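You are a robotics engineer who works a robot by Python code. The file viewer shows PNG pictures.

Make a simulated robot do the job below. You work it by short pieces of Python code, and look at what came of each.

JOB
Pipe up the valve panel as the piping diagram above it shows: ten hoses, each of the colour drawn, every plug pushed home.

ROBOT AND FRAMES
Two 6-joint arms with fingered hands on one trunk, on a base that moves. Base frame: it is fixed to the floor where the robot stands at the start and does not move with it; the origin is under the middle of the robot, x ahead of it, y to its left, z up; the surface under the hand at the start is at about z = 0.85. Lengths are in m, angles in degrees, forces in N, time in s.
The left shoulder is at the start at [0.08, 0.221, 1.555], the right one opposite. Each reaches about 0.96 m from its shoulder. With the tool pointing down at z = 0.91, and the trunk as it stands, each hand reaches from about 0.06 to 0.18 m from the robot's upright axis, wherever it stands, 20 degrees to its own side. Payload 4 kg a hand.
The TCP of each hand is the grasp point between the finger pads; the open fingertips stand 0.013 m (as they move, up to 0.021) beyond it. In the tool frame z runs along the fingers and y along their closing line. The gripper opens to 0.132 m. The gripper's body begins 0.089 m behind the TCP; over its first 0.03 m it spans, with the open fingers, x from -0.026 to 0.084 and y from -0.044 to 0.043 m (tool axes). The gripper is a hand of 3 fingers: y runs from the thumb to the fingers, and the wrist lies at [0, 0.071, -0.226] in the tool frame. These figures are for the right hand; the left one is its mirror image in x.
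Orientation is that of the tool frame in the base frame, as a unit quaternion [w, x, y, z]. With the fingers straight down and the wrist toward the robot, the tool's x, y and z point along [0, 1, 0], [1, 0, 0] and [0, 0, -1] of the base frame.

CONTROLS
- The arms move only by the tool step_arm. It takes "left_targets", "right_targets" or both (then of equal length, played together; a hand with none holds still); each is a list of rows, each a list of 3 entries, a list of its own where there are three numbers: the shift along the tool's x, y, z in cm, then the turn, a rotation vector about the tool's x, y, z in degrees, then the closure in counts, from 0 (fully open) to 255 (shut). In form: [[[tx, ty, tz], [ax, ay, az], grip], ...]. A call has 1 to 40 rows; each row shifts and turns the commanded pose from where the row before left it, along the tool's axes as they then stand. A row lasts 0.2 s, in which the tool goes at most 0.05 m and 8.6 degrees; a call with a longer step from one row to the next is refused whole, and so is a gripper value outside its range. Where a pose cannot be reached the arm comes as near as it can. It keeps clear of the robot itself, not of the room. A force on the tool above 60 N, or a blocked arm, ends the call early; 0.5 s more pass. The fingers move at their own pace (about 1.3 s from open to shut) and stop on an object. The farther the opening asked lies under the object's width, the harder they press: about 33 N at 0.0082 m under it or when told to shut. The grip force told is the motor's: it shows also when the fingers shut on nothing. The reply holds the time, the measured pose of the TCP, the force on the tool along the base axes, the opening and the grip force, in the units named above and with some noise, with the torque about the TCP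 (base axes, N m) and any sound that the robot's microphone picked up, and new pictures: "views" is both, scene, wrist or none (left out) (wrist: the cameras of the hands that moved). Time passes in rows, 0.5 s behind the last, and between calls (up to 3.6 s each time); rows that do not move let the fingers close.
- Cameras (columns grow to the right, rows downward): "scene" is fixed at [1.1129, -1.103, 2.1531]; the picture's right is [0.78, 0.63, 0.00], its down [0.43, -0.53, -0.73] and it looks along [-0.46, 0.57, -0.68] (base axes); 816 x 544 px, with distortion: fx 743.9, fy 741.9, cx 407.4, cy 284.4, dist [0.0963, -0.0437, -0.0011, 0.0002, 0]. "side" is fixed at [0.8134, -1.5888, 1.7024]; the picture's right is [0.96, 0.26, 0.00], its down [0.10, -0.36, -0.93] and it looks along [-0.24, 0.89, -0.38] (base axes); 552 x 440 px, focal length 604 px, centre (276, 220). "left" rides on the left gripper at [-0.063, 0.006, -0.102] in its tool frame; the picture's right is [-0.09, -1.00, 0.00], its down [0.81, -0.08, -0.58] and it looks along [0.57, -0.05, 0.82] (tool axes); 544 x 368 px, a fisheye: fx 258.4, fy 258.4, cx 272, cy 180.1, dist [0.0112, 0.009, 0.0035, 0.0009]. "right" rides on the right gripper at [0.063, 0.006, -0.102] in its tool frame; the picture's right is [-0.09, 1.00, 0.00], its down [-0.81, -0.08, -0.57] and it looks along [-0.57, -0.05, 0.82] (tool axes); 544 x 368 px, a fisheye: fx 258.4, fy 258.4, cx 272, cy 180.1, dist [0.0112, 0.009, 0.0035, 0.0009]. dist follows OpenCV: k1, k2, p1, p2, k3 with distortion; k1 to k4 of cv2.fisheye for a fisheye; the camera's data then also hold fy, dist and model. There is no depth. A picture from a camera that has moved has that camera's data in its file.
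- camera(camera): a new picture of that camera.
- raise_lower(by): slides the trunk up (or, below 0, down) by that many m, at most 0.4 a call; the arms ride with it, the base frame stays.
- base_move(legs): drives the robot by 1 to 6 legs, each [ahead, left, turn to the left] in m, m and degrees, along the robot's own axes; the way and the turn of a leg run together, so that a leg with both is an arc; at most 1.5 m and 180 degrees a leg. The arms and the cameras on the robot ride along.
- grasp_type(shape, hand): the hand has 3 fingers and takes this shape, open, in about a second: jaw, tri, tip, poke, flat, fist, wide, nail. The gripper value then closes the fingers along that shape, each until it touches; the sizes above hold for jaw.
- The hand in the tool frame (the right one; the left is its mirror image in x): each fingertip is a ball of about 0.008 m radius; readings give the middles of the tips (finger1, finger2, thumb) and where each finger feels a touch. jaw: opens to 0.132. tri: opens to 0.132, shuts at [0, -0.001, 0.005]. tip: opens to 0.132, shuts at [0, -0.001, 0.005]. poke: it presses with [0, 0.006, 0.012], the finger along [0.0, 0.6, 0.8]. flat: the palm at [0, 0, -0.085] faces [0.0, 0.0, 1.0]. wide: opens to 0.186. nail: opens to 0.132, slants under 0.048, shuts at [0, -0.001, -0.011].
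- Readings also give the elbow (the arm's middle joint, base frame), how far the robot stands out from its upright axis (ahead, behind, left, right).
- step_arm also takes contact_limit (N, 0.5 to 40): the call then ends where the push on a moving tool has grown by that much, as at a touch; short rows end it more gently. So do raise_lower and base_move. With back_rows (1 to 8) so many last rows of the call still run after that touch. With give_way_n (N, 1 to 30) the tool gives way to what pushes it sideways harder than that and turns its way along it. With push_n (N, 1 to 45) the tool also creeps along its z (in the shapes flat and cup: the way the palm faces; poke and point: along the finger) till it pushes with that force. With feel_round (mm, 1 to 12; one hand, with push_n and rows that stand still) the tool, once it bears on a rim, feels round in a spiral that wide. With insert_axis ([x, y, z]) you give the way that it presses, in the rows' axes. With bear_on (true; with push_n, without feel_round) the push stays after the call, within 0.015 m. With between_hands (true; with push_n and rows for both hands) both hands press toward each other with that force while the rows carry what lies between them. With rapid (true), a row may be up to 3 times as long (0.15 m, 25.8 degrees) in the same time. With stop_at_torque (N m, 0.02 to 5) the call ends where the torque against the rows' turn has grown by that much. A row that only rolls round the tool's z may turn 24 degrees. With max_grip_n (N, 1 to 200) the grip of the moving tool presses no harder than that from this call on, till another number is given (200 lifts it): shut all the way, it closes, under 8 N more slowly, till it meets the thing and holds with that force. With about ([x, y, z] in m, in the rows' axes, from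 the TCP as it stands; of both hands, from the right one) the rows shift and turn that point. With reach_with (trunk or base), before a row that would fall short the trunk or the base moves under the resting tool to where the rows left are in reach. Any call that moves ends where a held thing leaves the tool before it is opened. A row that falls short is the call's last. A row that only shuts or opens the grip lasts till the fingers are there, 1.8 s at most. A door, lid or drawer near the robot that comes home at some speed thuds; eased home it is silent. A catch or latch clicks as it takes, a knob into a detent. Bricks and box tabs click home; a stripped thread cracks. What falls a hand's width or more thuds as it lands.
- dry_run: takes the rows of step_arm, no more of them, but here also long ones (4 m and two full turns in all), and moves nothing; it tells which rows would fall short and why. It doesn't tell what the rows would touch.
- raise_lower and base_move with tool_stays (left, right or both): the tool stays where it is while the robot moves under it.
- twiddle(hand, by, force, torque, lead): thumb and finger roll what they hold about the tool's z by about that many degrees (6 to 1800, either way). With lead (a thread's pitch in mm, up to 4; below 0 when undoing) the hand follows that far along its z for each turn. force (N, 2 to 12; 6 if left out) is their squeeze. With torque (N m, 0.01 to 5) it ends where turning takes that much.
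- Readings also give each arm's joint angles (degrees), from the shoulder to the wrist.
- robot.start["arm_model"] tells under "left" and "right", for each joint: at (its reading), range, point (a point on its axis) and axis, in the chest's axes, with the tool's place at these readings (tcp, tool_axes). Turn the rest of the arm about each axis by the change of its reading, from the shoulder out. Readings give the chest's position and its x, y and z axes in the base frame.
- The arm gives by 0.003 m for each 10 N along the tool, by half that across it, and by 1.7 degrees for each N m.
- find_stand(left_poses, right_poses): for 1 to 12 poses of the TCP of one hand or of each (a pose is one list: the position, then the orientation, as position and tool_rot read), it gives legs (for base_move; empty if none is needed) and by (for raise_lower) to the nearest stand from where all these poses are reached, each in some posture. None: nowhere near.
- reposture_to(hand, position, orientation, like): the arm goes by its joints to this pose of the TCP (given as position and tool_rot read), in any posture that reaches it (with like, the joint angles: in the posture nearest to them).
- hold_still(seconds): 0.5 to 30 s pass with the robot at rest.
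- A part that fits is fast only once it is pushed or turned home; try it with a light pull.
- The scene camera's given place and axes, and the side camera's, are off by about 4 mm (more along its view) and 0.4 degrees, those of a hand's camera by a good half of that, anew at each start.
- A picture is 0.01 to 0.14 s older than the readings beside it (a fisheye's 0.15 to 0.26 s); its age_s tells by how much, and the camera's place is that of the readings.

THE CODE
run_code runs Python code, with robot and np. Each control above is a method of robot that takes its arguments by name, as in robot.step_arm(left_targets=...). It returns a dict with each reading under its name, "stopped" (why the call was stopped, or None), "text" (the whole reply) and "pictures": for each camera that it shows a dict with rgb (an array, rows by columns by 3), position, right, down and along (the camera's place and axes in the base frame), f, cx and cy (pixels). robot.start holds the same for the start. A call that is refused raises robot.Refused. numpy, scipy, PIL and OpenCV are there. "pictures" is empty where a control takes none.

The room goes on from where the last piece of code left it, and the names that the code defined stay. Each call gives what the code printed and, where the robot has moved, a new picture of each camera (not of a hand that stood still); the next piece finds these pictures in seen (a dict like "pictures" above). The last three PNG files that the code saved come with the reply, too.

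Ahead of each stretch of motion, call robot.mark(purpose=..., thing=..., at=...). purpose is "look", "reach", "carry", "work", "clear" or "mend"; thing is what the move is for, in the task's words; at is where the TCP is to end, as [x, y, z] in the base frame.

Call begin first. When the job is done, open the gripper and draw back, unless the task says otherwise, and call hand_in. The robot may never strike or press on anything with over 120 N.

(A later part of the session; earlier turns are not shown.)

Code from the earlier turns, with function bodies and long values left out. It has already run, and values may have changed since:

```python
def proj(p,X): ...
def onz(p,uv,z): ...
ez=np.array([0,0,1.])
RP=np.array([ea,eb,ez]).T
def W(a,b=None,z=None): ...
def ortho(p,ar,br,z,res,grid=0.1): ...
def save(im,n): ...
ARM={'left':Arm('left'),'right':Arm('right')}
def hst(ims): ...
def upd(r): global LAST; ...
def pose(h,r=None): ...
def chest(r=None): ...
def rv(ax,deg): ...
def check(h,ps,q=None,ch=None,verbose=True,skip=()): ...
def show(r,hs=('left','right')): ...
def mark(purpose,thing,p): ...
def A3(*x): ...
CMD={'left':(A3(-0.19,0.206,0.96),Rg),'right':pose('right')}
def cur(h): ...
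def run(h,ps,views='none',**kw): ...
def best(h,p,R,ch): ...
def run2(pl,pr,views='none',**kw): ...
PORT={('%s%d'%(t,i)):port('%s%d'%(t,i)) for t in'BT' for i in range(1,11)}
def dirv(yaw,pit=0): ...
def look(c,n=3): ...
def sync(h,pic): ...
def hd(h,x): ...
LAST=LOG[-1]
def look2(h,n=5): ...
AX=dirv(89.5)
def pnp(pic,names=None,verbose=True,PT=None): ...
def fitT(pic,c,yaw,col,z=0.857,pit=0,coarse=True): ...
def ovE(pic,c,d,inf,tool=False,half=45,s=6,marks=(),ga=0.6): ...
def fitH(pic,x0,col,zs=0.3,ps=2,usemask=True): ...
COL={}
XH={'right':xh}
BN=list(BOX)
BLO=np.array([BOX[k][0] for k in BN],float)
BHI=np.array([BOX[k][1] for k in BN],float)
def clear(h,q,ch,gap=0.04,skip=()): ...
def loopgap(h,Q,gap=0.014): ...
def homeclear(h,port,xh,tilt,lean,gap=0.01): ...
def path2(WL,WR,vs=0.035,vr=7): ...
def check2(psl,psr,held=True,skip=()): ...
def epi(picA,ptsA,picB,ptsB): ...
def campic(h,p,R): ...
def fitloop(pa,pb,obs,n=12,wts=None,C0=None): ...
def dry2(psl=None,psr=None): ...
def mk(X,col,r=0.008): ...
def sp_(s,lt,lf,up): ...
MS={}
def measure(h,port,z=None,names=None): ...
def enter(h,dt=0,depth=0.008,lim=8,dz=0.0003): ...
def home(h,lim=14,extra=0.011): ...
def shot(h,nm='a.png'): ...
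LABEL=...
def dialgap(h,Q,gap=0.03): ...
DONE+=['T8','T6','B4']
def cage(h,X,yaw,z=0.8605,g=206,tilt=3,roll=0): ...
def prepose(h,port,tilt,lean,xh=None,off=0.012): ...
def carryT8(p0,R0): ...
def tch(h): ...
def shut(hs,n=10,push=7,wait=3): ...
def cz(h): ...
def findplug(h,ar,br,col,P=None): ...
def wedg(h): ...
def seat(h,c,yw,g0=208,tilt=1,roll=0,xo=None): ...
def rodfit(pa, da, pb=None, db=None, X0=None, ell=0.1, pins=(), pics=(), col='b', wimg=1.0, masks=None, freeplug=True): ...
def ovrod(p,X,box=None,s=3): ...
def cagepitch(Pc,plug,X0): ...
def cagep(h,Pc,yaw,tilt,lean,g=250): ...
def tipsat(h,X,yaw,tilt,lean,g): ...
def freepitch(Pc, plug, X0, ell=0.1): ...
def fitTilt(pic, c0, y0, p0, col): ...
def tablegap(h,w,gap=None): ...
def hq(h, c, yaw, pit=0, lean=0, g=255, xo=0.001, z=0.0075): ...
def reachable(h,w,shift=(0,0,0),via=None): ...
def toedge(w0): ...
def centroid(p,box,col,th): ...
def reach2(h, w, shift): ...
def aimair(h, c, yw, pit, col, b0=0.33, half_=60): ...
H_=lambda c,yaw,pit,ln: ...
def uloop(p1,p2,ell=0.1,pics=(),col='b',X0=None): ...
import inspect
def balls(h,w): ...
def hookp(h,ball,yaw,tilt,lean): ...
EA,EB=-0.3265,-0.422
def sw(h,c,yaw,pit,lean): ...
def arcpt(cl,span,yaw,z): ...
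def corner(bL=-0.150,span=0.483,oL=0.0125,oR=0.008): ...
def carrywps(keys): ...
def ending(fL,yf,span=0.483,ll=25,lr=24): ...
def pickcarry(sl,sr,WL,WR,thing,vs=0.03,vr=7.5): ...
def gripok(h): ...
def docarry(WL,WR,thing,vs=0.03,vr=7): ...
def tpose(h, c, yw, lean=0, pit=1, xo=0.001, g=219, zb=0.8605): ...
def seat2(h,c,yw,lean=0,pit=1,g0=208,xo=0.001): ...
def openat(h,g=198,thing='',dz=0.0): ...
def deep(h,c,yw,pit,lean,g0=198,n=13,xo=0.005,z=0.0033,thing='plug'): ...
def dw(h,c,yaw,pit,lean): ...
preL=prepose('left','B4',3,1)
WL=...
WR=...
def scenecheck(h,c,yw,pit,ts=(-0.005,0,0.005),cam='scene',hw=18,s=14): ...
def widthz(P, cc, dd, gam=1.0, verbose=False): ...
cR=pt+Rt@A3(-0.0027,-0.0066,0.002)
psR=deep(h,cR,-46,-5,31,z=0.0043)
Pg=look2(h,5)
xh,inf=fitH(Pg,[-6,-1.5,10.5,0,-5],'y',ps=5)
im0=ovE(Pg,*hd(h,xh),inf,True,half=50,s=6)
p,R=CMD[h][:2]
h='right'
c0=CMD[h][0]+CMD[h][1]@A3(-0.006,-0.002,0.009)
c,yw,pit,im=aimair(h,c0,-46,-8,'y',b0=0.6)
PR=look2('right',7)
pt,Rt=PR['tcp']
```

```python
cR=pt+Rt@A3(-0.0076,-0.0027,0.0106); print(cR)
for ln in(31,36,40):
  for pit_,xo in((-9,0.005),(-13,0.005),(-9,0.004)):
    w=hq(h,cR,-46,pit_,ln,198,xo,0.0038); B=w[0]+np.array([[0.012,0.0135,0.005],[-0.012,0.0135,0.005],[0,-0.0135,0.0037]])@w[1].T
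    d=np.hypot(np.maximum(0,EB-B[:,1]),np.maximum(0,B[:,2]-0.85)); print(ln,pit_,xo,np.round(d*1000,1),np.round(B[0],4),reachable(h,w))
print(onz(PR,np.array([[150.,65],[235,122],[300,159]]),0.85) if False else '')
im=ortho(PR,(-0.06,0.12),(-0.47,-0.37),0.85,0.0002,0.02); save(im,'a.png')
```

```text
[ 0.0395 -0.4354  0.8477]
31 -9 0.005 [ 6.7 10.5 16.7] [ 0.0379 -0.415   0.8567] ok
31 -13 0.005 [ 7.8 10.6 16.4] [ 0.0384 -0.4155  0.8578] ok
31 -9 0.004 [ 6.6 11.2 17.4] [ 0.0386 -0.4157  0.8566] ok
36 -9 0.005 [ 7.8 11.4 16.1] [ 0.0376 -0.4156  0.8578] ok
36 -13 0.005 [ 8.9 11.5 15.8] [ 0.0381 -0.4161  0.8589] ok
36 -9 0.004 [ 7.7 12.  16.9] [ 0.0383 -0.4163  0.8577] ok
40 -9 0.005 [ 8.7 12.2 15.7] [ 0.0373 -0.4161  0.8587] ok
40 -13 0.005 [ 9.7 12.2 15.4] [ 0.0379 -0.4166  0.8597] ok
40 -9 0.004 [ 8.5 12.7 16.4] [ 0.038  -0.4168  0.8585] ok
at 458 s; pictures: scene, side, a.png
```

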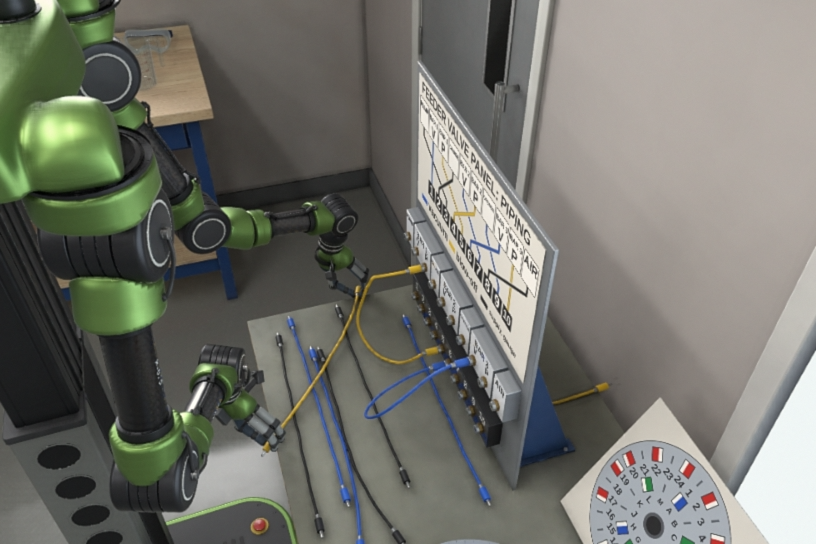

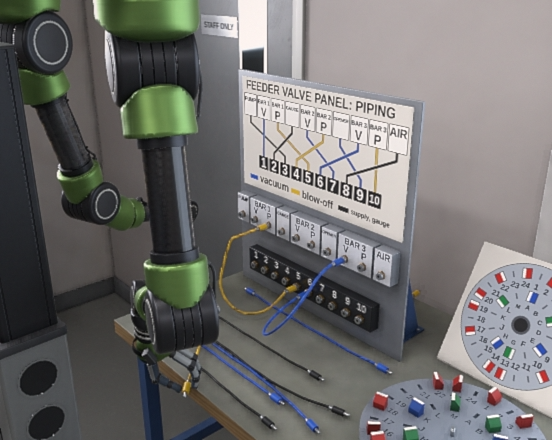

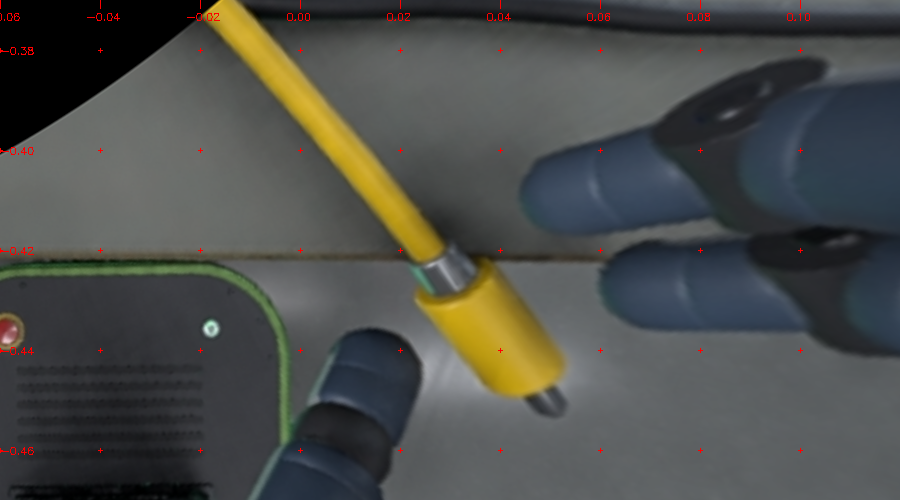

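```python
h='right'; psR=deep(h,cR,-46,-13,38,z=0.0041); psR=psR[:-2]+[(psR[-1][0],psR[-1][1],g) for g in (214,228,255)]; o=check(h,psR)
WR[0]=dw('right',(0.064,-0.414,0.918),-32,6,29)
pl,pr=path2([cur('left')]+WL,[psR[-1]]+WR,vs=0.036,vr=7)
if dry2([cur('left')]*len(psR)+pl,psR+pr):
    mark('mend','yellow hose, right plug: deep grip',psR[-1][0]); r=run(h,psR,max_grip_n=13); tch(h); print(wedg(h),cz(h)); tch('left'); print(wedg('left'))
    if gripok(h) and -18<wedg(h)<10 and gripok('left'):
        pl,pr=path2([cur('left')]+WL,[cur('right')]+WR,vs=0.036,vr=7)
        mark('carry','yellow hose to port 4',preL[0]); r=run2(pl,pr,views='wrist'); show(r); tch('left'); tch('right'); print(wedg('left'),wedg('right'))
```

```text
tablegap open/shut (0.0033, 'tip') (0.0009, 'tip') move [ 2.9 -0.9 -6.2] 10.7
right n 5 ikerr 0.0000 margin 28.6@1 [-78. -21.  91.  -7. -58. 128.] maxstep 9 clear 0.075 hand-table@1 end [-78. -21.  91.  -7. -58. 128.]
dry: every row is in reach
right gap 15.2 gf 12.7 tips [[12.8, 3.3], [12.7, 3.5], [-12.5, 2.7]] d [[-1.1, -5.9, -0.4], [2.4, -4.4, -2.8], [-0.1, 5.8, -1.5]]  
-16.337512581700334 1.5
left gap 12.5 gf 13.0 tips [[13.1, 3.6], [13.1, 4.4], [-14.7, 4.2]] d [[4.0, -6.1, -0.4], [-1.6, -6.2, -0.3], [0.5, 7.7, -0.5]]  
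-3.488130769645924
at 460 s; pictures: scene, right, side
```

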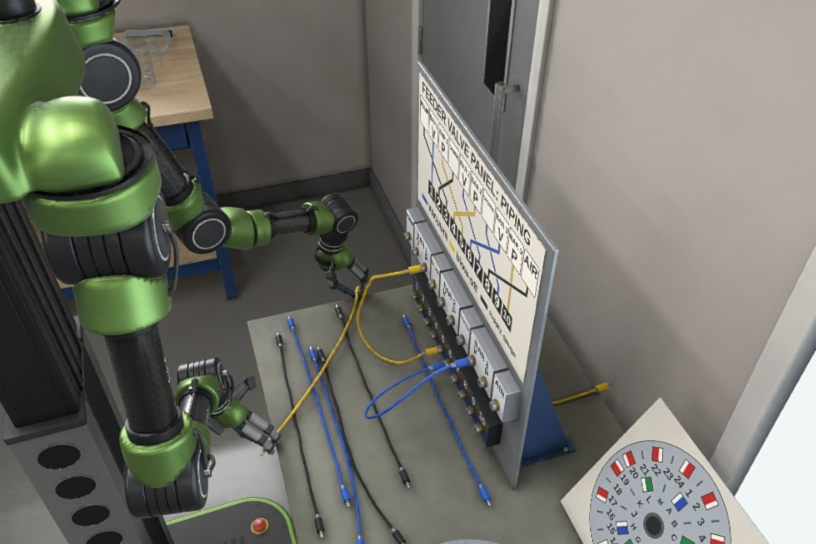

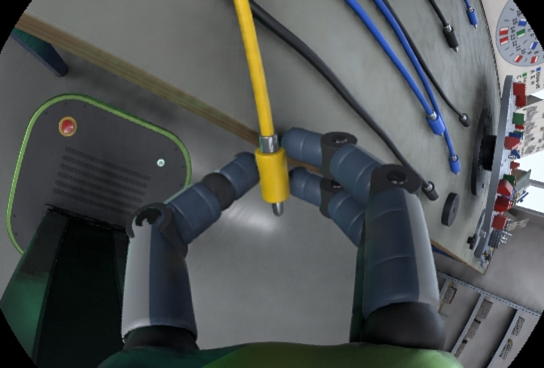

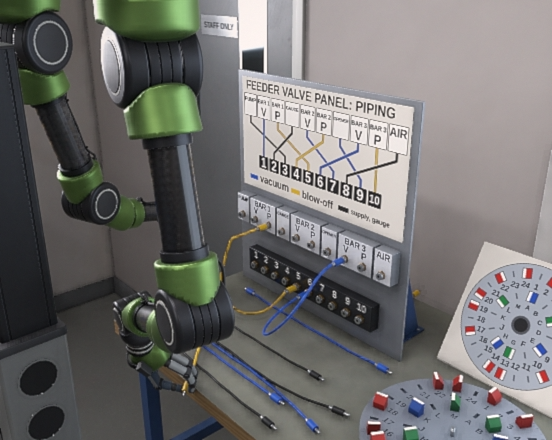

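```python
r=upd(robot.hold_still(seconds=0.5)); tch('right'); print(wedg('right'),cz('right')); show(r,('right',))
h='right'; Pg=look2(h,7)
for z0 in(0.5,2.5):
    xh,inf=fitH(Pg,[-3,-0.5,z0,0,-3],'y',ps=8); print('in grip',np.round(xh,1),inf['bloom'],inf['rms'])
save(ovE(Pg,*hd(h,xh),inf,True,half=55,s=7),'b.png')
```

```text
right gap 15.1 gf 13.5 tips [[12.8, 3.3], [12.7, 3.5], [-12.5, 2.7]] d [[-0.7, -5.9, -0.7], [1.9, -4.7, -2.9], [0.1, 5.7, -1.7]]  
-17.913901179474074 1.3
right p [ 0.0362 -0.4334  0.8522] F [0.1681 0.1083 0.2   ] M [ 0.0054 -0.0084  0.02  ] gap 0.0151 gf 13.5 q [-78.8 -21.8  91.6  -6.7 -58.1 128.2]
t 460.9 chest [-0.0066 -0.645   1.5854] {'stopped': None, 'left_mean force': [0.0, -0.3, 0.05], 'left_touch': [[-0.0084, 0.0077, 0.0025], [0.0113, 0.0068, 0.004], [0.0008, -0.0072, 0.0039]], 'right_mean force': [-0.35, 0.18, 0.0], 'right_touch': [[0.0106, 0.0069, 0.0026], [-0.0111, 0.008, 0.0006], [-0.0001, -0.0068, 0.001]]}
in grip [-2.8 -0.2  0.5  2.  -4.3] 0.6 0.34
in grip [-4.2 -0.3  2.5  2.2 -4.9] 0.94 0.35
at 461 s; pictures: scene, side, b.png
```

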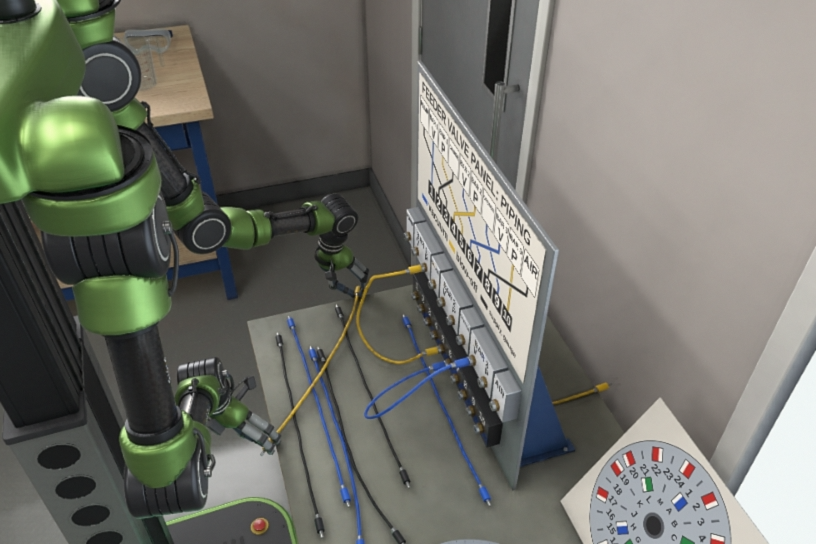

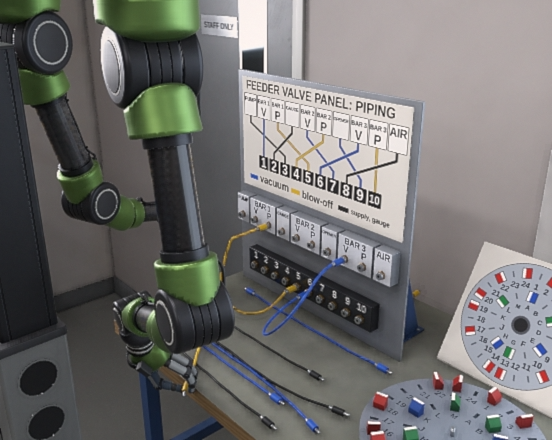

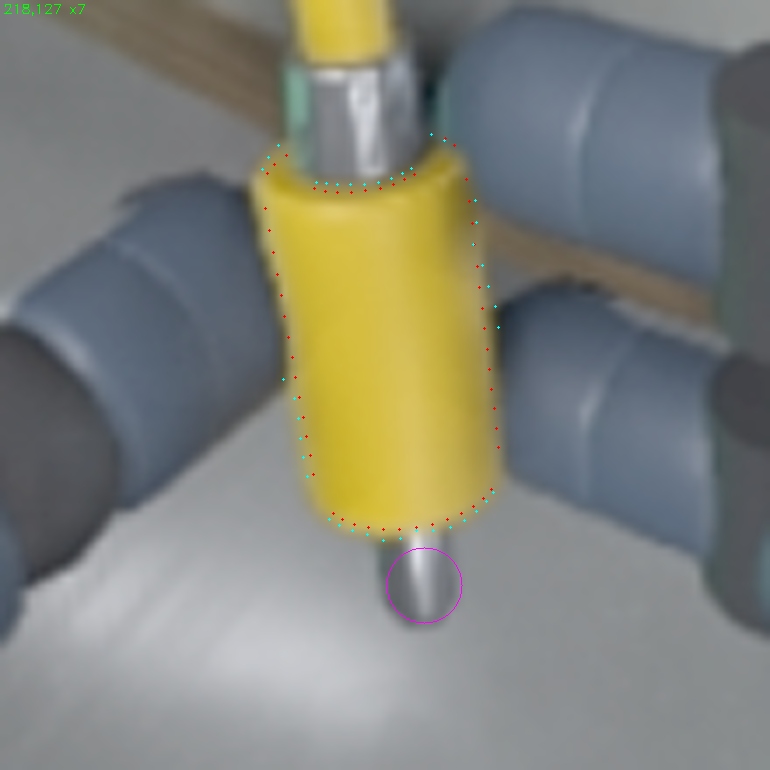

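```python
h='right'; p,R=CMD[h][:2]; mark('mend','yellow hose, right plug: open and grip anew',p)
r=run(h,[(p,R,215),(p,R,199),(p,R,199)],views='wrist'); tch('left'); print(LAST['right_fingertips'],pose(h)[0])
```

```text
left gap 12.5 gf 13.1 tips [[13.1, 3.6], [13.1, 4.4], [-14.7, 4.2]] d [[3.6, -5.1, -0.5], [-1.1, -5.6, 0.1], [-0.3, 7.8, 0.0]]  
[[0.0111, 0.0216, 0.0052], [-0.0119, 0.0217, 0.0046], [-0.0005, -0.0235, 0.0044]] [ 0.0362 -0.4334  0.8522]
at 463 s; pictures: scene, right, side
```

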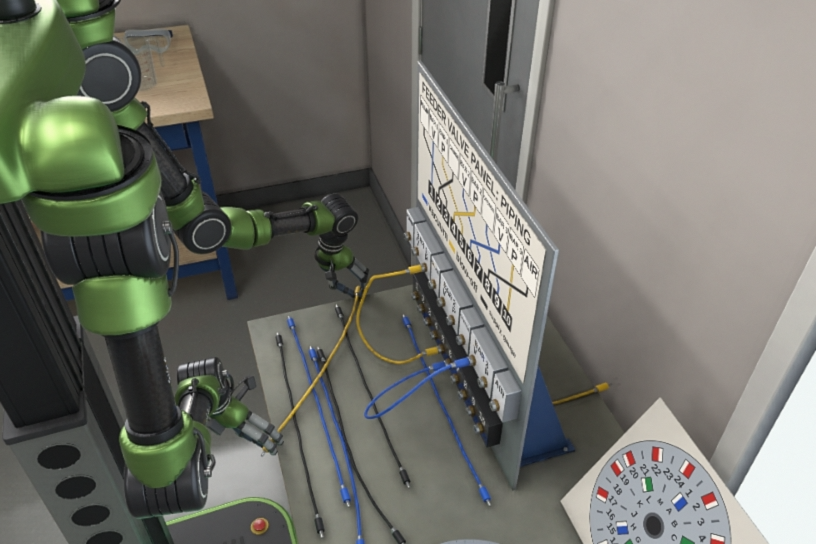

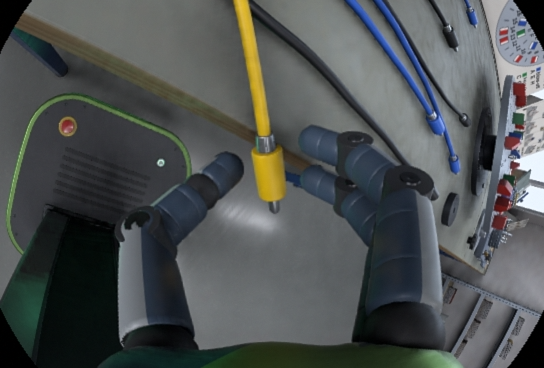

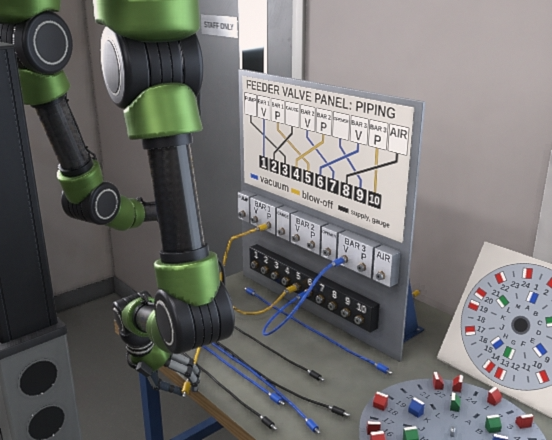

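```python
h='right'; c0=CMD[h][0]+CMD[h][1]@A3(-0.004,-0.001,0.003)
c,yw,pit,im=aimair(h,c0,-46,-9,'y',b0=0.56)
save(hst([im,scenecheck(h,c,yw,pit),scenecheck(h,c,yw,pit,cam='side')]),'a.png')
```

```text
right tool [-1.6 -1.6  0.3  1.2  0.3] [(np.float64(2.7), np.float64(0.95), 0.28), (np.float64(0.9), np.float64(0.68), 0.28), (np.float64(0.5), np.float64(0.6), 0.28), (np.float64(0.3), np.float64(0.58), 0.28)] plug [ 0.0376 -0.4359  0.8512] yaw -44.8 pitch -12.4
at 463 s; pictures: a.png
```

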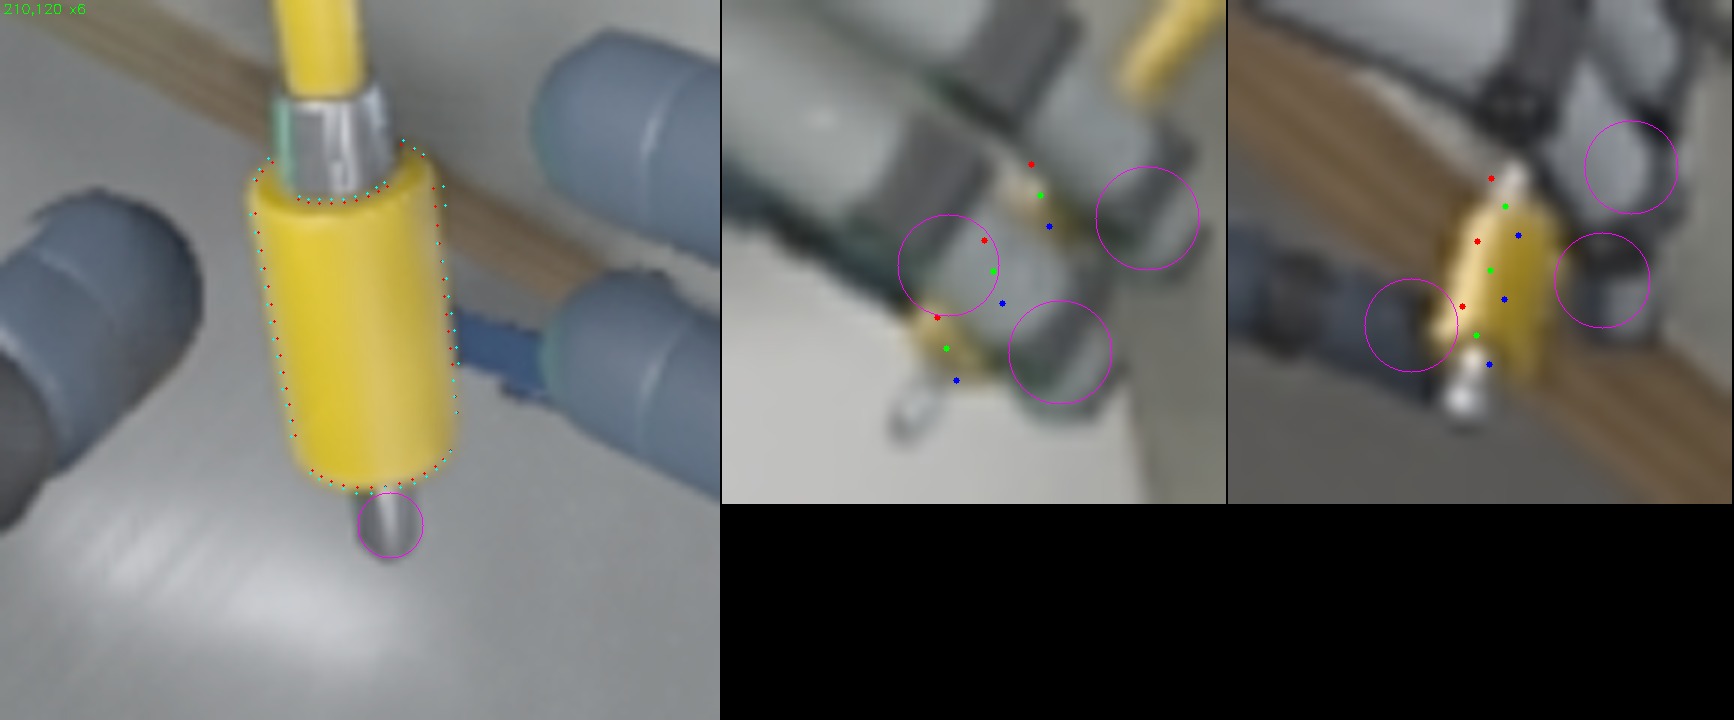

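```python
def gripok(h):
    t=LAST.get(h+'_touch') or [None]*3; return 0.008<LAST[h+'_finger_gap']<0.016 and sum(x is not None for x in t)>=2 and t[2] is not None
h='right'; psR=deep(h,c,yw,-10.5,37,g0=199,z=0.0038); psR=psR[:-2]+[(psR[-1][0],psR[-1][1],g) for g in (214,228,255)]
pl,pr=path2([cur('left')]+WL,[psR[-1]]+WR,vs=0.036,vr=7)
if dry2([cur('left')]*len(psR)+pl,psR+pr):
    mark('mend','yellow hose, right plug: deep grip',psR[-1][0]); r=run(h,psR,max_grip_n=13); tch(h); print(wedg(h),cz(h)); tch('left'); print(wedg('left'))
    if gripok(h) and -13<wedg(h)<10 and gripok('left'):
        pl,pr=path2([cur('left')]+WL,[cur('right')]+WR,vs=0.036,vr=7)
        mark('carry','yellow hose to port 4',preL[0]); r=run2(pl,pr,views='wrist'); show(r); tch('left'); tch('right'); print(wedg('left'),wedg('right'))
```

```text
tablegap open/shut (0.0057, 'tip') (0.0033, 'tip') move [-4.   0.2  2.9] 2.8
dry: every row is in reach
right gap 14.9 gf 13.3 tips [[12.9, 3.9], [13.1, 4.0], [-11.5, 2.0]] d [[-2.2, -4.6, -0.2], [0.3, -5.2, 2.2], [-0.3, 6.2, 0.1]]  
5.57265955528401 3.5249999999999995
left gap 12.6 gf 12.4 tips [[13.1, 3.6], [13.1, 4.4], [-12.3, 3.3]] d [[4.4, -4.8, -1.0], [-1.8, -6.5, -0.8], [0.7, 5.2, -1.0]]  
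-10.138961196515258
left p [-0.0708 -0.0838  0.9371] F [-0.1569  0.6127 -0.6   ] M [0.003  0.0138 0.03  ] gap 0.0123 gf 12.8 q [-26.2  24.8  55.2 -36.4 -95.  -62.3]
right p [ 0.196  -0.3166  1.0035] F [-0.2709  0.4203 -0.4   ] M [ 0.0138 -0.003  -0.03  ] gap 0.0141 gf 12.6 q [  -4.3  -28.2  124.5  -16.  -102.1  -42.2]
t 470.0 chest [-0.0055 -0.6441  1.5847] {'stopped': None, 'left_touch': [[-0.0078, 0.0089, 0.0029], [0.0117, 0.0065, 0.0037], [0.0005, -0.0064, 0.0033]], 'right_touch': [[0.0095, 0.0081, 0.0039], [-0.011, 0.0082, 0.0031], [0.0002, -0.0053, 0.0017]], "left joints allow a turn about the tool's z of": [100.0, -240.0], "right joints allow a turn about the tool's z of": [40.0, -100.0]}
left gap 12.3 gf 12.8 tips [[13.3, 5.6], [13.1, 4.4], [-13.3, 3.2]] d [[3.8, -4.4, -2.7], [-0.6, -6.6, -0.7], [0.2, 6.9, 0.1]]  
right gap 14.1 gf 12.6 tips [[11.7, 3.8], [13.1, 4.0], [-11.5, 2.0]] d [[-2.2, -3.6, 0.1], [1.0, -4.9, -0.9], [-0.2, 6.2, -0.3]]  
-8.982088206696778 -3.589250658923966
at 470 s; pictures: scene, right, left, side
```

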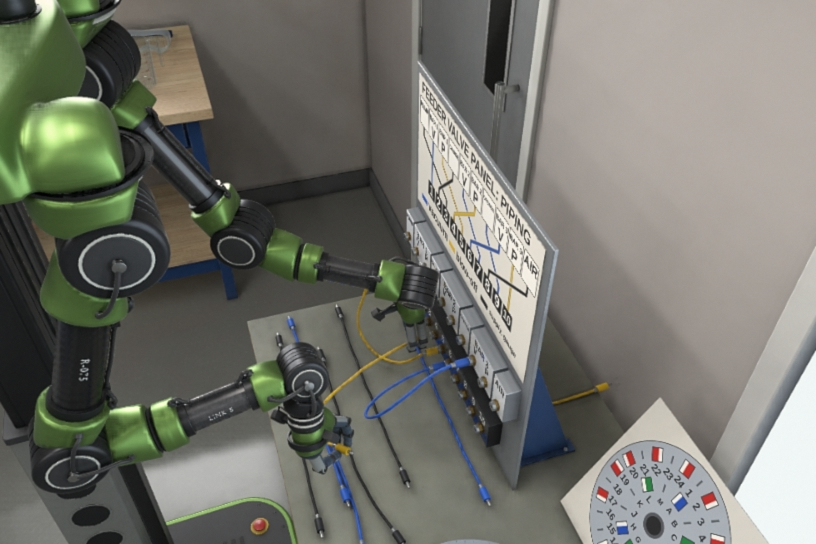

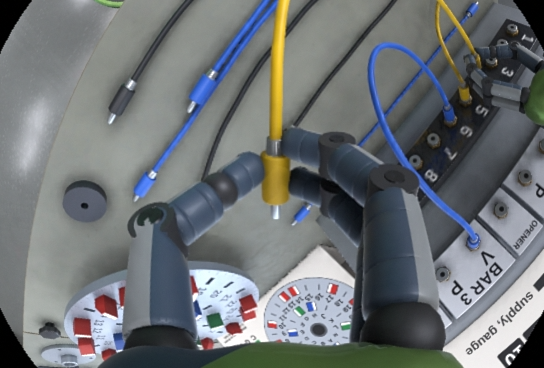

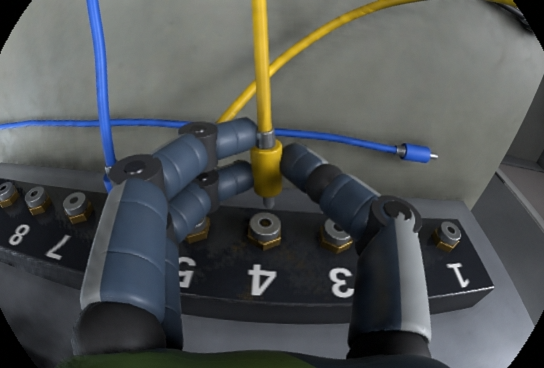

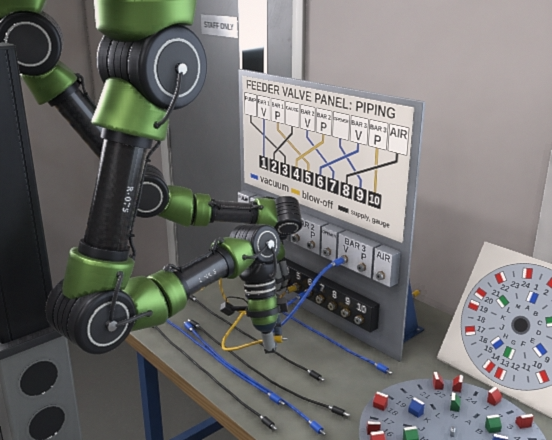

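```python
e=measure('left','B4',z=2.9); print(LABEL['B4'])
```

```text
pnp [-0.6  0.8 -1.9] [-0.01 -0.02 -0.1 ] sd [0.4 0.4 0.5] {'B1': (-0.1, -0.0), 'B4': (0.1, 0.1), 'B7': (-0.1, 0.1), 'B8': (0.1, -0.1)}
held [ 4.9  0.5  2.8 -6.7  2.3] bloom 0.31 rms 0.42 hole [ 0.  0. -0.] tip-hole [ -1.  -11.9  -1. ] yaw 96.0 pitch 0.8 tilt 3.2
port 4
at 470 s; pictures: a.png
```

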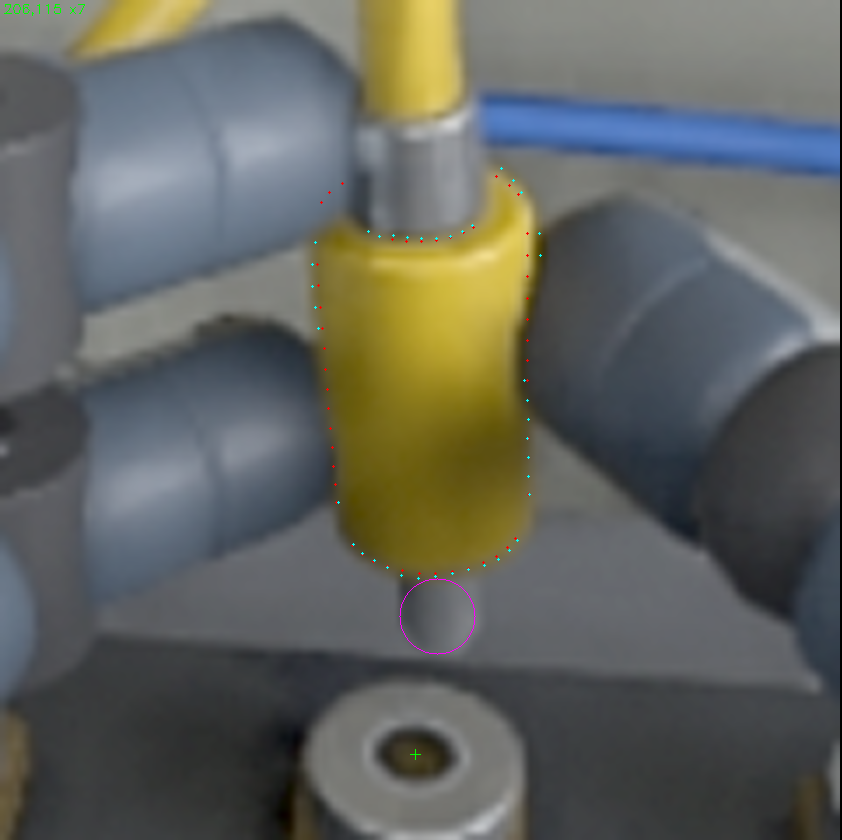

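```python
src=inspect.getsource(enter).replace("np.clip(89.5-m['yaw'],-3,3)","np.clip(89.5-m['yaw'],-8,8)"); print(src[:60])
def enter(h,dt=0,depth=0.008,lim=8,dz=0.0003,dymax=8):
    m=MS[h]; pt,Rt=m['tcp']; e=m['e']; dist=-(e@AX); tipt=m['tipt']; X0=pt+Rt@tipt-e+A3(0,0,dz)   # the hole, in the frame of the readings
    dy=np.clip(89.5-m['yaw'],-dymax,dymax); R1=rv(ez,dy)@Rt
    ss=np.r_[np.linspace(-dist,-0.003,max(2,int(dist/0.004)+1))[1:],np.arange(-0.001,depth+0.0001,0.0018)]
    ps=[]
    for i,s in enumerate(ss):
        R=rv(A3(1,0,0),dt*np.clip((s-0.003)/0.009,0,1))@(R1 if i else rv(ez,dy*0.7)@Rt); piv=tipt-max(s,0)*m['dd']; ps.append((X0+min(s,0)*AX-R@piv,R,255))
    m.update(X0=X0,R1=R1,dt=dt,s=ss[-1])
    mark('work','%s hose, push plug into %s'%(dict(b='blue',y='yellow',k='black')[COL[h]],LABEL[m['port']]),X0+0.013*AX-R1@tipt)
    r=run(h,ps,contact_limit=lim,max_grip_n=18); p,R=pose(h); m['got']=(p+R@tipt-X0)@AX
    print('enter: depth %.1f'%(m['got']*1000),'F',np.round(np.array(r[h+'_contact_force'])@RP,1),'M',np.round(np.array(r[h+'_moment'])@RP,2),'stopped' if r['stopped'] else '',r.get('heard')); tch(h); return r
for t in(3,4,5,6): print(t,homeclear('left','B4',XH['left'],t,1))
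r=enter('left',dt=2,dz=0.0005)
if MS['left']['got']>0.004: r=home('left'); tch('right'); print(DONE)
```

```text
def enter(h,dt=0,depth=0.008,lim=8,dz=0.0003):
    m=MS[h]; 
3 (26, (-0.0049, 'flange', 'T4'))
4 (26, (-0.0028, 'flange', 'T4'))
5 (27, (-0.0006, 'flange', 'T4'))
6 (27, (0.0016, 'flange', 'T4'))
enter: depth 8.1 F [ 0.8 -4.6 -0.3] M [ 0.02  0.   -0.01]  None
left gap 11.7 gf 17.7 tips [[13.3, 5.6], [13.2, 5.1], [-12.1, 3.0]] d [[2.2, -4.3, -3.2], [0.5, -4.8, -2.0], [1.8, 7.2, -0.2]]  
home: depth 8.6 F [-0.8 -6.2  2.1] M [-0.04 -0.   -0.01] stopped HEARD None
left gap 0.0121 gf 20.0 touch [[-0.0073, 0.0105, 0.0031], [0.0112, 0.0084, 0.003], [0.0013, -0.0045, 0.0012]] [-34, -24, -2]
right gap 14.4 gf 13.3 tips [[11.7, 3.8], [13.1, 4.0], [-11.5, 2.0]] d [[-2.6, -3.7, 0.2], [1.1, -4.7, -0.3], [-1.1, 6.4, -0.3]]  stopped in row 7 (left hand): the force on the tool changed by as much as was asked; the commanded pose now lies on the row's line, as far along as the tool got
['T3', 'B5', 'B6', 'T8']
at 474 s; pictures: scene, left, side
```

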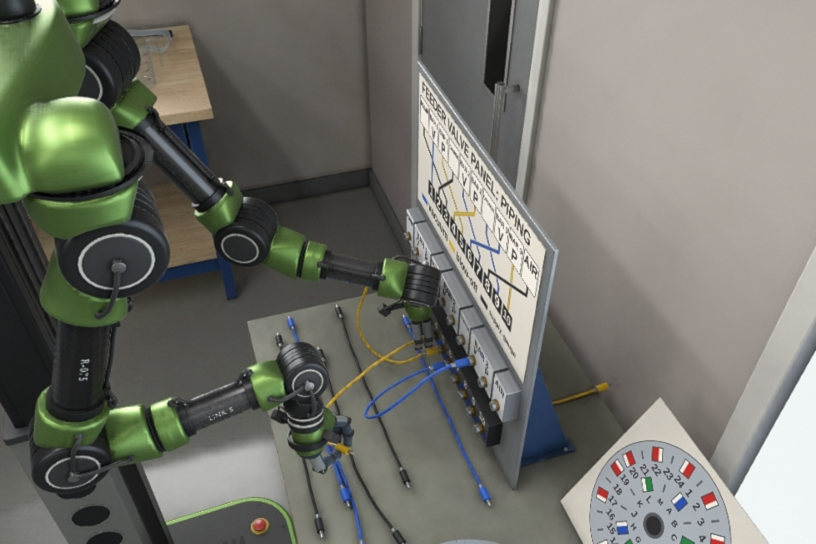

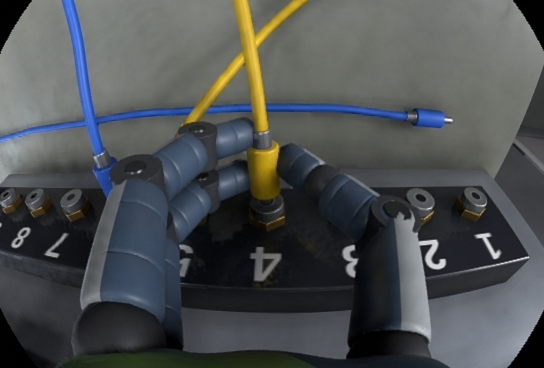

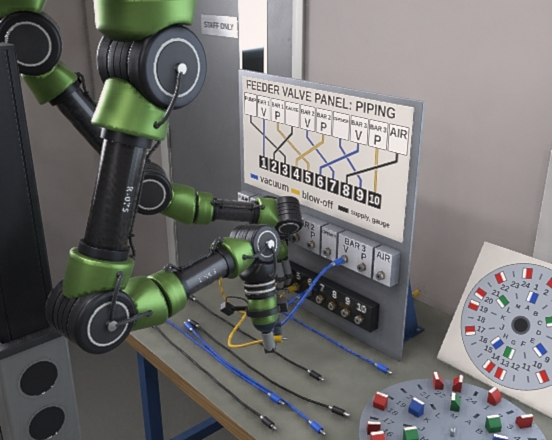

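```python
def inport(h,port,z=None):
    P=look2(h,7); sync(h,P); Pp=pnp(P); pp_,Rp_=Pp['tcp']; x0=np.array(XH[h],float)
    if z is not None: x0[0]+=(z-x0[2])*0.6*(1 if h=='left' else -1); x0[2]=z
    xh,inf=fitH(P,x0,COL[h],ps=5); cc,dd=hd(h,xh); c=pp_+Rp_@cc; d=Rp_@dd
    print('held',np.round(xh,1),'bloom',inf['bloom'],'rms',inf['rms'],'face-port',np.round((c+0.013*d-PORT[port])*1000,1),'yaw %.1f pitch %.1f'%(np.degrees(np.arctan2(d[1],d[0])),np.degrees(np.arcsin(d[2]))),'tilt %.1f'%np.degrees(np.arcsin(Rp_[1,2])))
    save(ovE(Pp,c,d,inf,half=60,s=7,marks=[PORT[port]]),'a.png'); return xh,c,d,P
xh,c,d,P=inport('left','B4',z=1.5); show(LAST,('left',)); print(LAST['stopped'])
D1=look('side',7); u=proj(D1,W(PORT['B4'])); print(u)
```

```text
pnp [-0.6  0.2 -2.2] [-0.01  0.04  0.  ] sd [1.  0.5 0.5] {'B2': (-0.0, 0.0), 'B8': (0.0, -0.0)}
held [ 5.4  2.   1.5 -6.5 -2.1] bloom 0.76 rms 0.31 face-port [ 0.7 -5.2 -0.8] yaw 89.5 pitch 6.3 tilt 4.2
left p [-0.0732 -0.0647  0.9339] F [-0.7621 -6.2016  2.1   ] M [-0.0445 -0.0049 -0.01  ] gap 0.0121 gf 20.0 q [-25.3  25.9  52.9 -38.3 -88.8 -66.7]
t 473.9 chest [-0.0043 -0.6455  1.5848] {'stopped': "stopped in row 7 (left hand): the force on the tool changed by as much as was asked; the commanded pose now lies on the row's line, as far along as the tool got", 'left_touch': [[-0.0073, 0.0105, 0.0031], [0.0112, 0.0084, 0.003], [0.0013, -0.0045, 0.0012]], 'right_touch': [[0.0091, 0.008, 0.004], [-0.0109, 0.0084, 0.0037], [-0.0007, -0.0051, 0.0017]], "left joints allow a turn about the tool's z of": [90.0, -250.0], 'stopped in row 7 (left hand)': "the force on the tool changed by as much as was asked; the commanded pose now lies on the row's line, as far along as the tool got"}
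stopped in row 7 (left hand): the force on the tool changed by as much as was asked; the commanded pose now lies on the row's line, as far along as the tool got
[283.3013 281.235 ]
at 474 s; pictures: a.png
```

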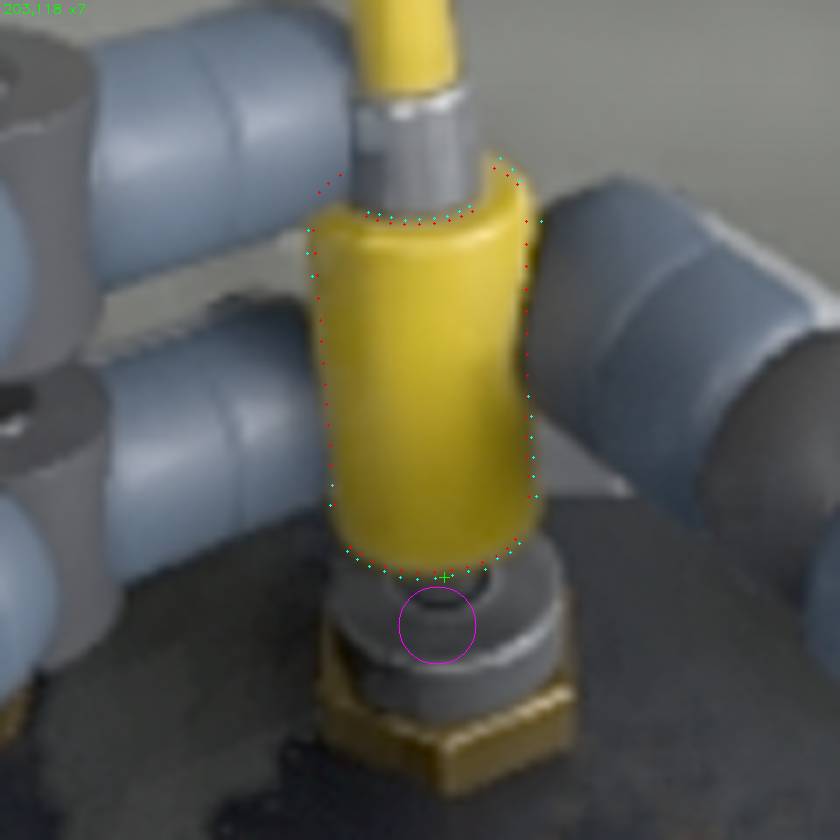

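```python
def rehome(h,dz=0.0025,da=0,togo=0.005,lim=15,extra=0.010):
    m=MS[h]; p0,R0=pose(h)[0],CMD[h][1]; F=np.array(LAST[h+'_contact_force'])@RP; CMD[h]=(p0-F*0.00035,R0); off=A3(da,0,dz); n=int(np.ceil((togo+extra)/0.002))
    ps=[(p0+off*0.6+AX*0.001,R0,255)]+[(p0+off+AX*(0.001+0.002*i),R0,255) for i in range(n+1)]
    r=run(h,ps,contact_limit=lim,max_grip_n=20); p,R=pose(h); m['got']=(p+R@m['tipt']-m['X0'])@AX
    print('rehome: depth %.1f'%(m['got']*1000),'F',np.round(np.array(r[h+'_contact_force'])@RP,1),'M',np.round(np.array(r[h+'_moment'])@RP,2),'stopped' if r['stopped'] else '','HEARD',r.get('heard')); tch(h)
    if r.get('heard') and 'snap' in r['heard']: DONE.append(m['port'])
    return r
r=rehome('left',0.003,-0.0005,lim=12); tch('right'); print(DONE)
```

```text
rehome: depth 13.5 F [ 1.5 -4.5  0.2] M [-0.05 -0.01 -0.03] stopped HEARD snap
left gap 11.8 gf 20.0 tips [[13.3, 4.6], [14.6, 5.1], [-10.7, 1.4]] d [[2.8, -3.6, -0.8], [-0.9, -5.2, -2.5], [0.3, 5.7, 0.9]] snap stopped in row 10 (left hand): the force on the tool changed by as much as was asked; the commanded pose now lies on the row's line, as far along as the tool got
right gap 14.4 gf 12.7 tips [[13.2, 4.2], [13.1, 4.0], [-11.5, 2.0]] d [[-2.3, -5.4, 0.1], [1.3, -4.9, 0.1], [-1.6, 6.4, 0.0]] snap stopped in row 10 (left hand): the force on the tool changed by as much as was asked; the commanded pose now lies on the row's line, as far along as the tool got
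['T3', 'B5', 'B6', 'T8', 'B4']
at 476 s; pictures: scene, left, side
```

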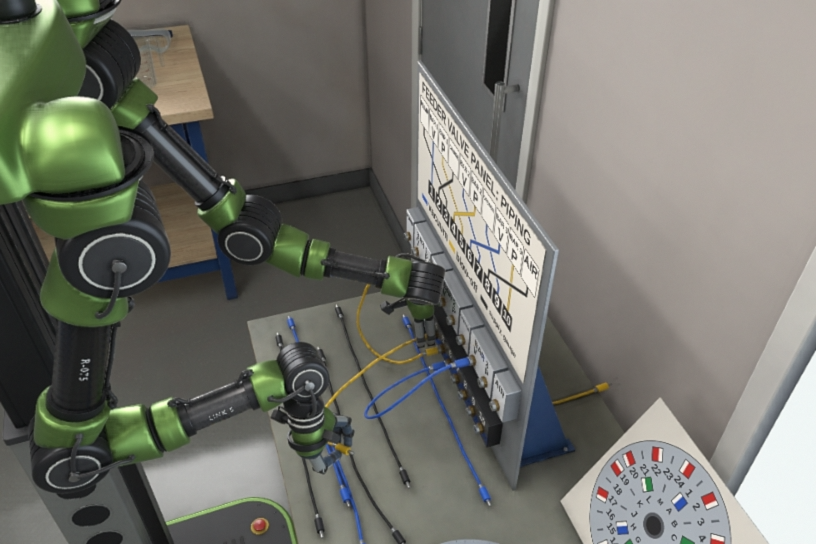

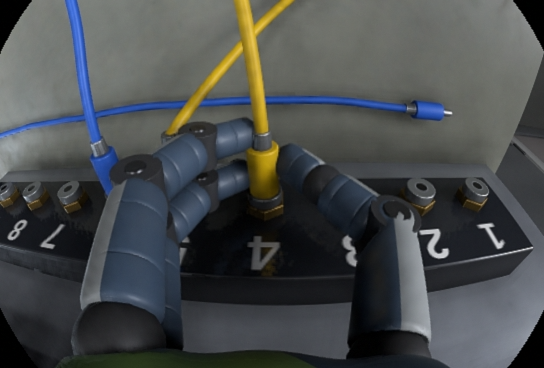

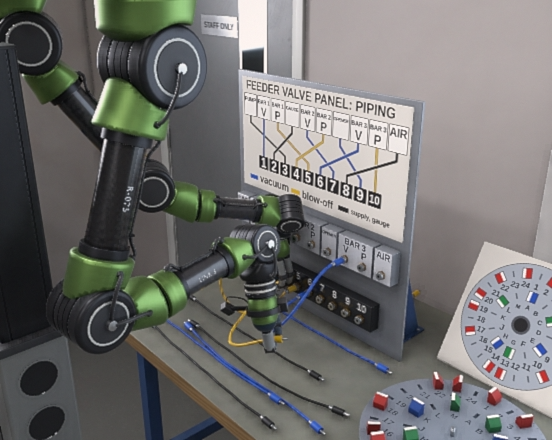

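```python
PLh=look2('left',5); c1L,y1L,inf=fitT(PLh,A3(-0.201,-0.055,0.857),180,'b'); print(c1L,y1L,inf['bloom'],inf['rms'])
res=[]
for yaw in(88,100,112,124):
  for tilt in(20,28,36):
    for lean in(15,25,35):
        o_=[]
        for ball in(A3(-0.176,-0.040,0.8615),A3(-0.19,-0.075,0.8615),A3(-0.255,-0.14,0.8615)):
            w=hookp('left',ball,yaw,tilt,lean); q=best('left',w[0],w[1],chest())
            if q is None: o_=None; break
            cl=clear('left',q,chest(),0.002); lg=loopgap('left',[q],0.002); o_.append((int(ARM['left'].margin(q)),cl[0],cl[1][:3]+'-'+cl[2],lg[0],lg[1]))
        if o_: res.append((min(min(x[1],x[3]) for x in o_),yaw,tilt,lean,o_))
for x in sorted(res,reverse=True)[:10]: print(x)
```

```text
[-0.2   -0.055  0.857] 179.27082830965045 0.33 0.14
(-0.0048, 88, 28, 35, [(51, -0.0048, 'fin-botblk', 0.0, 'wrist'), (60, 0.0247, 'fin-B1', 0.019, 'wrist'), (65, 0.0488, 'cam-table', 0.08, 'finger')])
(-0.007, 88, 36, 35, [(54, -0.0021, 'fin-botblk', -0.007, 'wrist'), (62, 0.028, 'fin-botblk', 0.023, 'wrist'), (61, 0.0371, 'cam-table', 0.078, 'finger')])
(-0.0095, 100, 20, 35, [(49, -0.0095, 'fin-botblk', -0.003, 'wrist'), (57, 0.019, 'fin-B1', 0.01, 'wrist'), (56, 0.0555, 'han-table', 0.079, 'finger')])
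(-0.0095, 88, 20, 35, [(44, -0.0095, 'fin-botblk', 0.015, 'wrist'), (55, 0.0195, 'fin-B1', 0.022, 'wrist'), (57, 0.0561, 'han-table', 0.082, 'finger')])
(-0.016, 88, 20, 25, [(48, -0.0095, 'fin-botblk', -0.016, 'wrist'), (56, 0.0218, 'fin-botblk', -0.007, 'wrist'), (57, 0.0659, 'cam-table', 0.066, 'wrist')])
(-0.017, 100, 36, 35, [(57, -0.0023, 'fin-botblk', -0.017, 'wrist'), (64, 0.0275, 'fin-botblk', 0.017, 'wrist'), (59, 0.0371, 'cam-table', 0.073, 'finger')])
(-0.018, 100, 28, 35, [(54, -0.0048, 'fin-botblk', -0.018, 'wrist'), (62, 0.0245, 'fin-botblk', 0.008, 'wrist'), (62, 0.0488, 'cam-table', 0.075, 'finger')])
(-0.019, 112, 20, 35, [(52, -0.0095, 'fin-botblk', -0.019, 'wrist'), (53, 0.0189, 'fin-B1', -0.001, 'wrist'), (54, 0.0554, 'han-table', 0.076, 'finger')])
(-0.024, 112, 36, 35, [(57, -0.0024, 'fin-botblk', -0.024, 'flange'), (62, 0.0274, 'fin-botblk', 0.003, 'cam'), (58, 0.0371, 'cam-table', 0.067, 'finger')])
(-0.024, 88, 36, 25, [(57, -0.0012, 'fin-botblk', -0.024, 'wrist'), (64, 0.0286, 'fin-botblk', 0.009, 'wrist'), (60, 0.0411, 'cam-table', 0.07, 'finger')])
at 476 s; pictures: none, as the robot has not moved
```

```python
for n,lo,hi in zip(BN,BLO,BHI): print(n,lo,hi)
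res=[]
for yaw in(30,45,60,75):
  for tilt in(20,30,40):
    for lean in(5,15,25,35):
        o_=[]
        for ball in(A3(-0.178,-0.041,0.8615),A3(-0.19,-0.075,0.8615),A3(-0.255,-0.14,0.8615)):
            w=hookp('left',ball,yaw,tilt,lean); q=best('left',w[0],w[1],chest())
            if q is None: o_=None; break
            cl=clear('left',q,chest(),0.002); lg=loopgap('left',[q],0.002); o_.append((int(ARM['left'].margin(q)),cl[0],cl[1][:3]+'-'+cl[2],lg[0],lg[1]))
        if o_: res.append((min(min(x[1],x[3]) for x in o_),yaw,tilt,lean,o_))
for x in sorted(res,reverse=True)[:10]: print(x)
```

```text
wall [-3.    0.32  0.  ] [3. 1. 3.]
table [-0.32 -0.42  0.8 ] [1.2  0.28 0.85]
panel [-0.29  -0.002  0.85 ] [0.3   0.012 1.475]
topblk [-0.28   -0.0325  1.055 ] [0.276 0.    1.137]
botblk [-0.226  -0.0325  0.913 ] [0.216 0.    0.985]
braceL1 [-0.255  0.     0.85 ] [-0.222  0.165  0.9  ]
braceL2 [-0.245  0.     0.85 ] [-0.232  0.11   1.02 ]
braceL3 [-0.245  0.     0.85 ] [-0.232  0.06   1.15 ]
card [0.35 0.06 0.85] [0.85 0.25 1.2 ]
dial [ 0.395 -0.33   0.85 ] [0.8  0.06 0.97]
weight [ 0.345 -0.4    0.85 ] [ 0.41  -0.335  0.885]
bench [-2. -2.  0.] [-1.19 -0.36  1.1 ]
handle [-0.53  0.25  0.9 ] [-0.47  0.33  1.32]
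doorframe [-0.45   0.295  0.   ] [-0.33  0.33  2.1 ]
(0.0051, 60, 40, 25, [(51, 0.0051, 'fin-botblk', 0.014, 'wrist'), (59, 0.0335, 'fin-botblk', 0.035, 'wrist'), (45, 0.0344, 'cam-table', 0.08, 'finger')])
(0.0014, 45, 40, 15, [(43, 0.0014, 'fin-panel', 0.017, 'wrist'), (39, 0.0249, 'fin-botblk', 0.037, 'wrist'), (18, 0.0394, 'cam-table', 0.077, 'finger')])
(0.0011, 60, 40, 35, [(42, 0.0011, 'fin-botblk', 0.045, 'wrist'), (52, 0.0308, 'fin-botblk', 0.058, 'wrist'), (40, 0.0318, 'cam-table', 0.09, 'finger')])
(0.0008, 75, 40, 35, [(51, 0.0008, 'fin-botblk', 0.015, 'wrist'), (59, 0.0297, 'fin-botblk', 0.038, 'wrist'), (63, 0.0309, 'cam-table', 0.084, 'finger')])
(-0.0013, 45, 40, 25, [(35, -0.0013, 'fin-panel', 0.045, 'wrist'), (34, 0.0305, 'fin-botblk', 0.055, 'wrist'), (20, 0.0394, 'cam-table', 0.084, 'finger')])
(-0.0025, 45, 40, 5, [(55, -0.0025, 'fin-botblk', -0.0, 'wrist'), (52, 0.0186, 'fin-botblk', 0.029, 'wrist'), (17, 0.0387, 'cam-table', 0.07, 'finger')])
(-0.0026, 45, 40, 35, [(24, -0.0026, 'fin-panel', 0.077, 'wrist'), (30, 0.0309, 'cam-table', 0.08, 'wrist'), (20, 0.0387, 'cam-table', 0.092, 'finger')])
(-0.0027, 60, 30, 25, [(47, -0.0027, 'han-botblk', 0.013, 'wrist'), (57, 0.0318, 'fin-botblk', 0.023, 'wrist'), (49, 0.0512, 'cam-table', 0.079, 'finger')])
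(-0.003, 75, 30, 35, [(47, -0.003, 'fin-botblk', 0.022, 'wrist'), (56, 0.0263, 'fin-B1', 0.033, 'wrist'), (63, 0.046, 'cam-table', 0.084, 'finger')])
(-0.0061, 60, 30, 35, [(36, -0.0061, 'fin-B1', 0.049, 'wrist'), (48, 0.0265, 'fin-B1', 0.052, 'wrist'), (43, 0.0475, 'cam-table', 0.089, 'finger')])
at 476 s; pictures: none, as the robot has not moved
```

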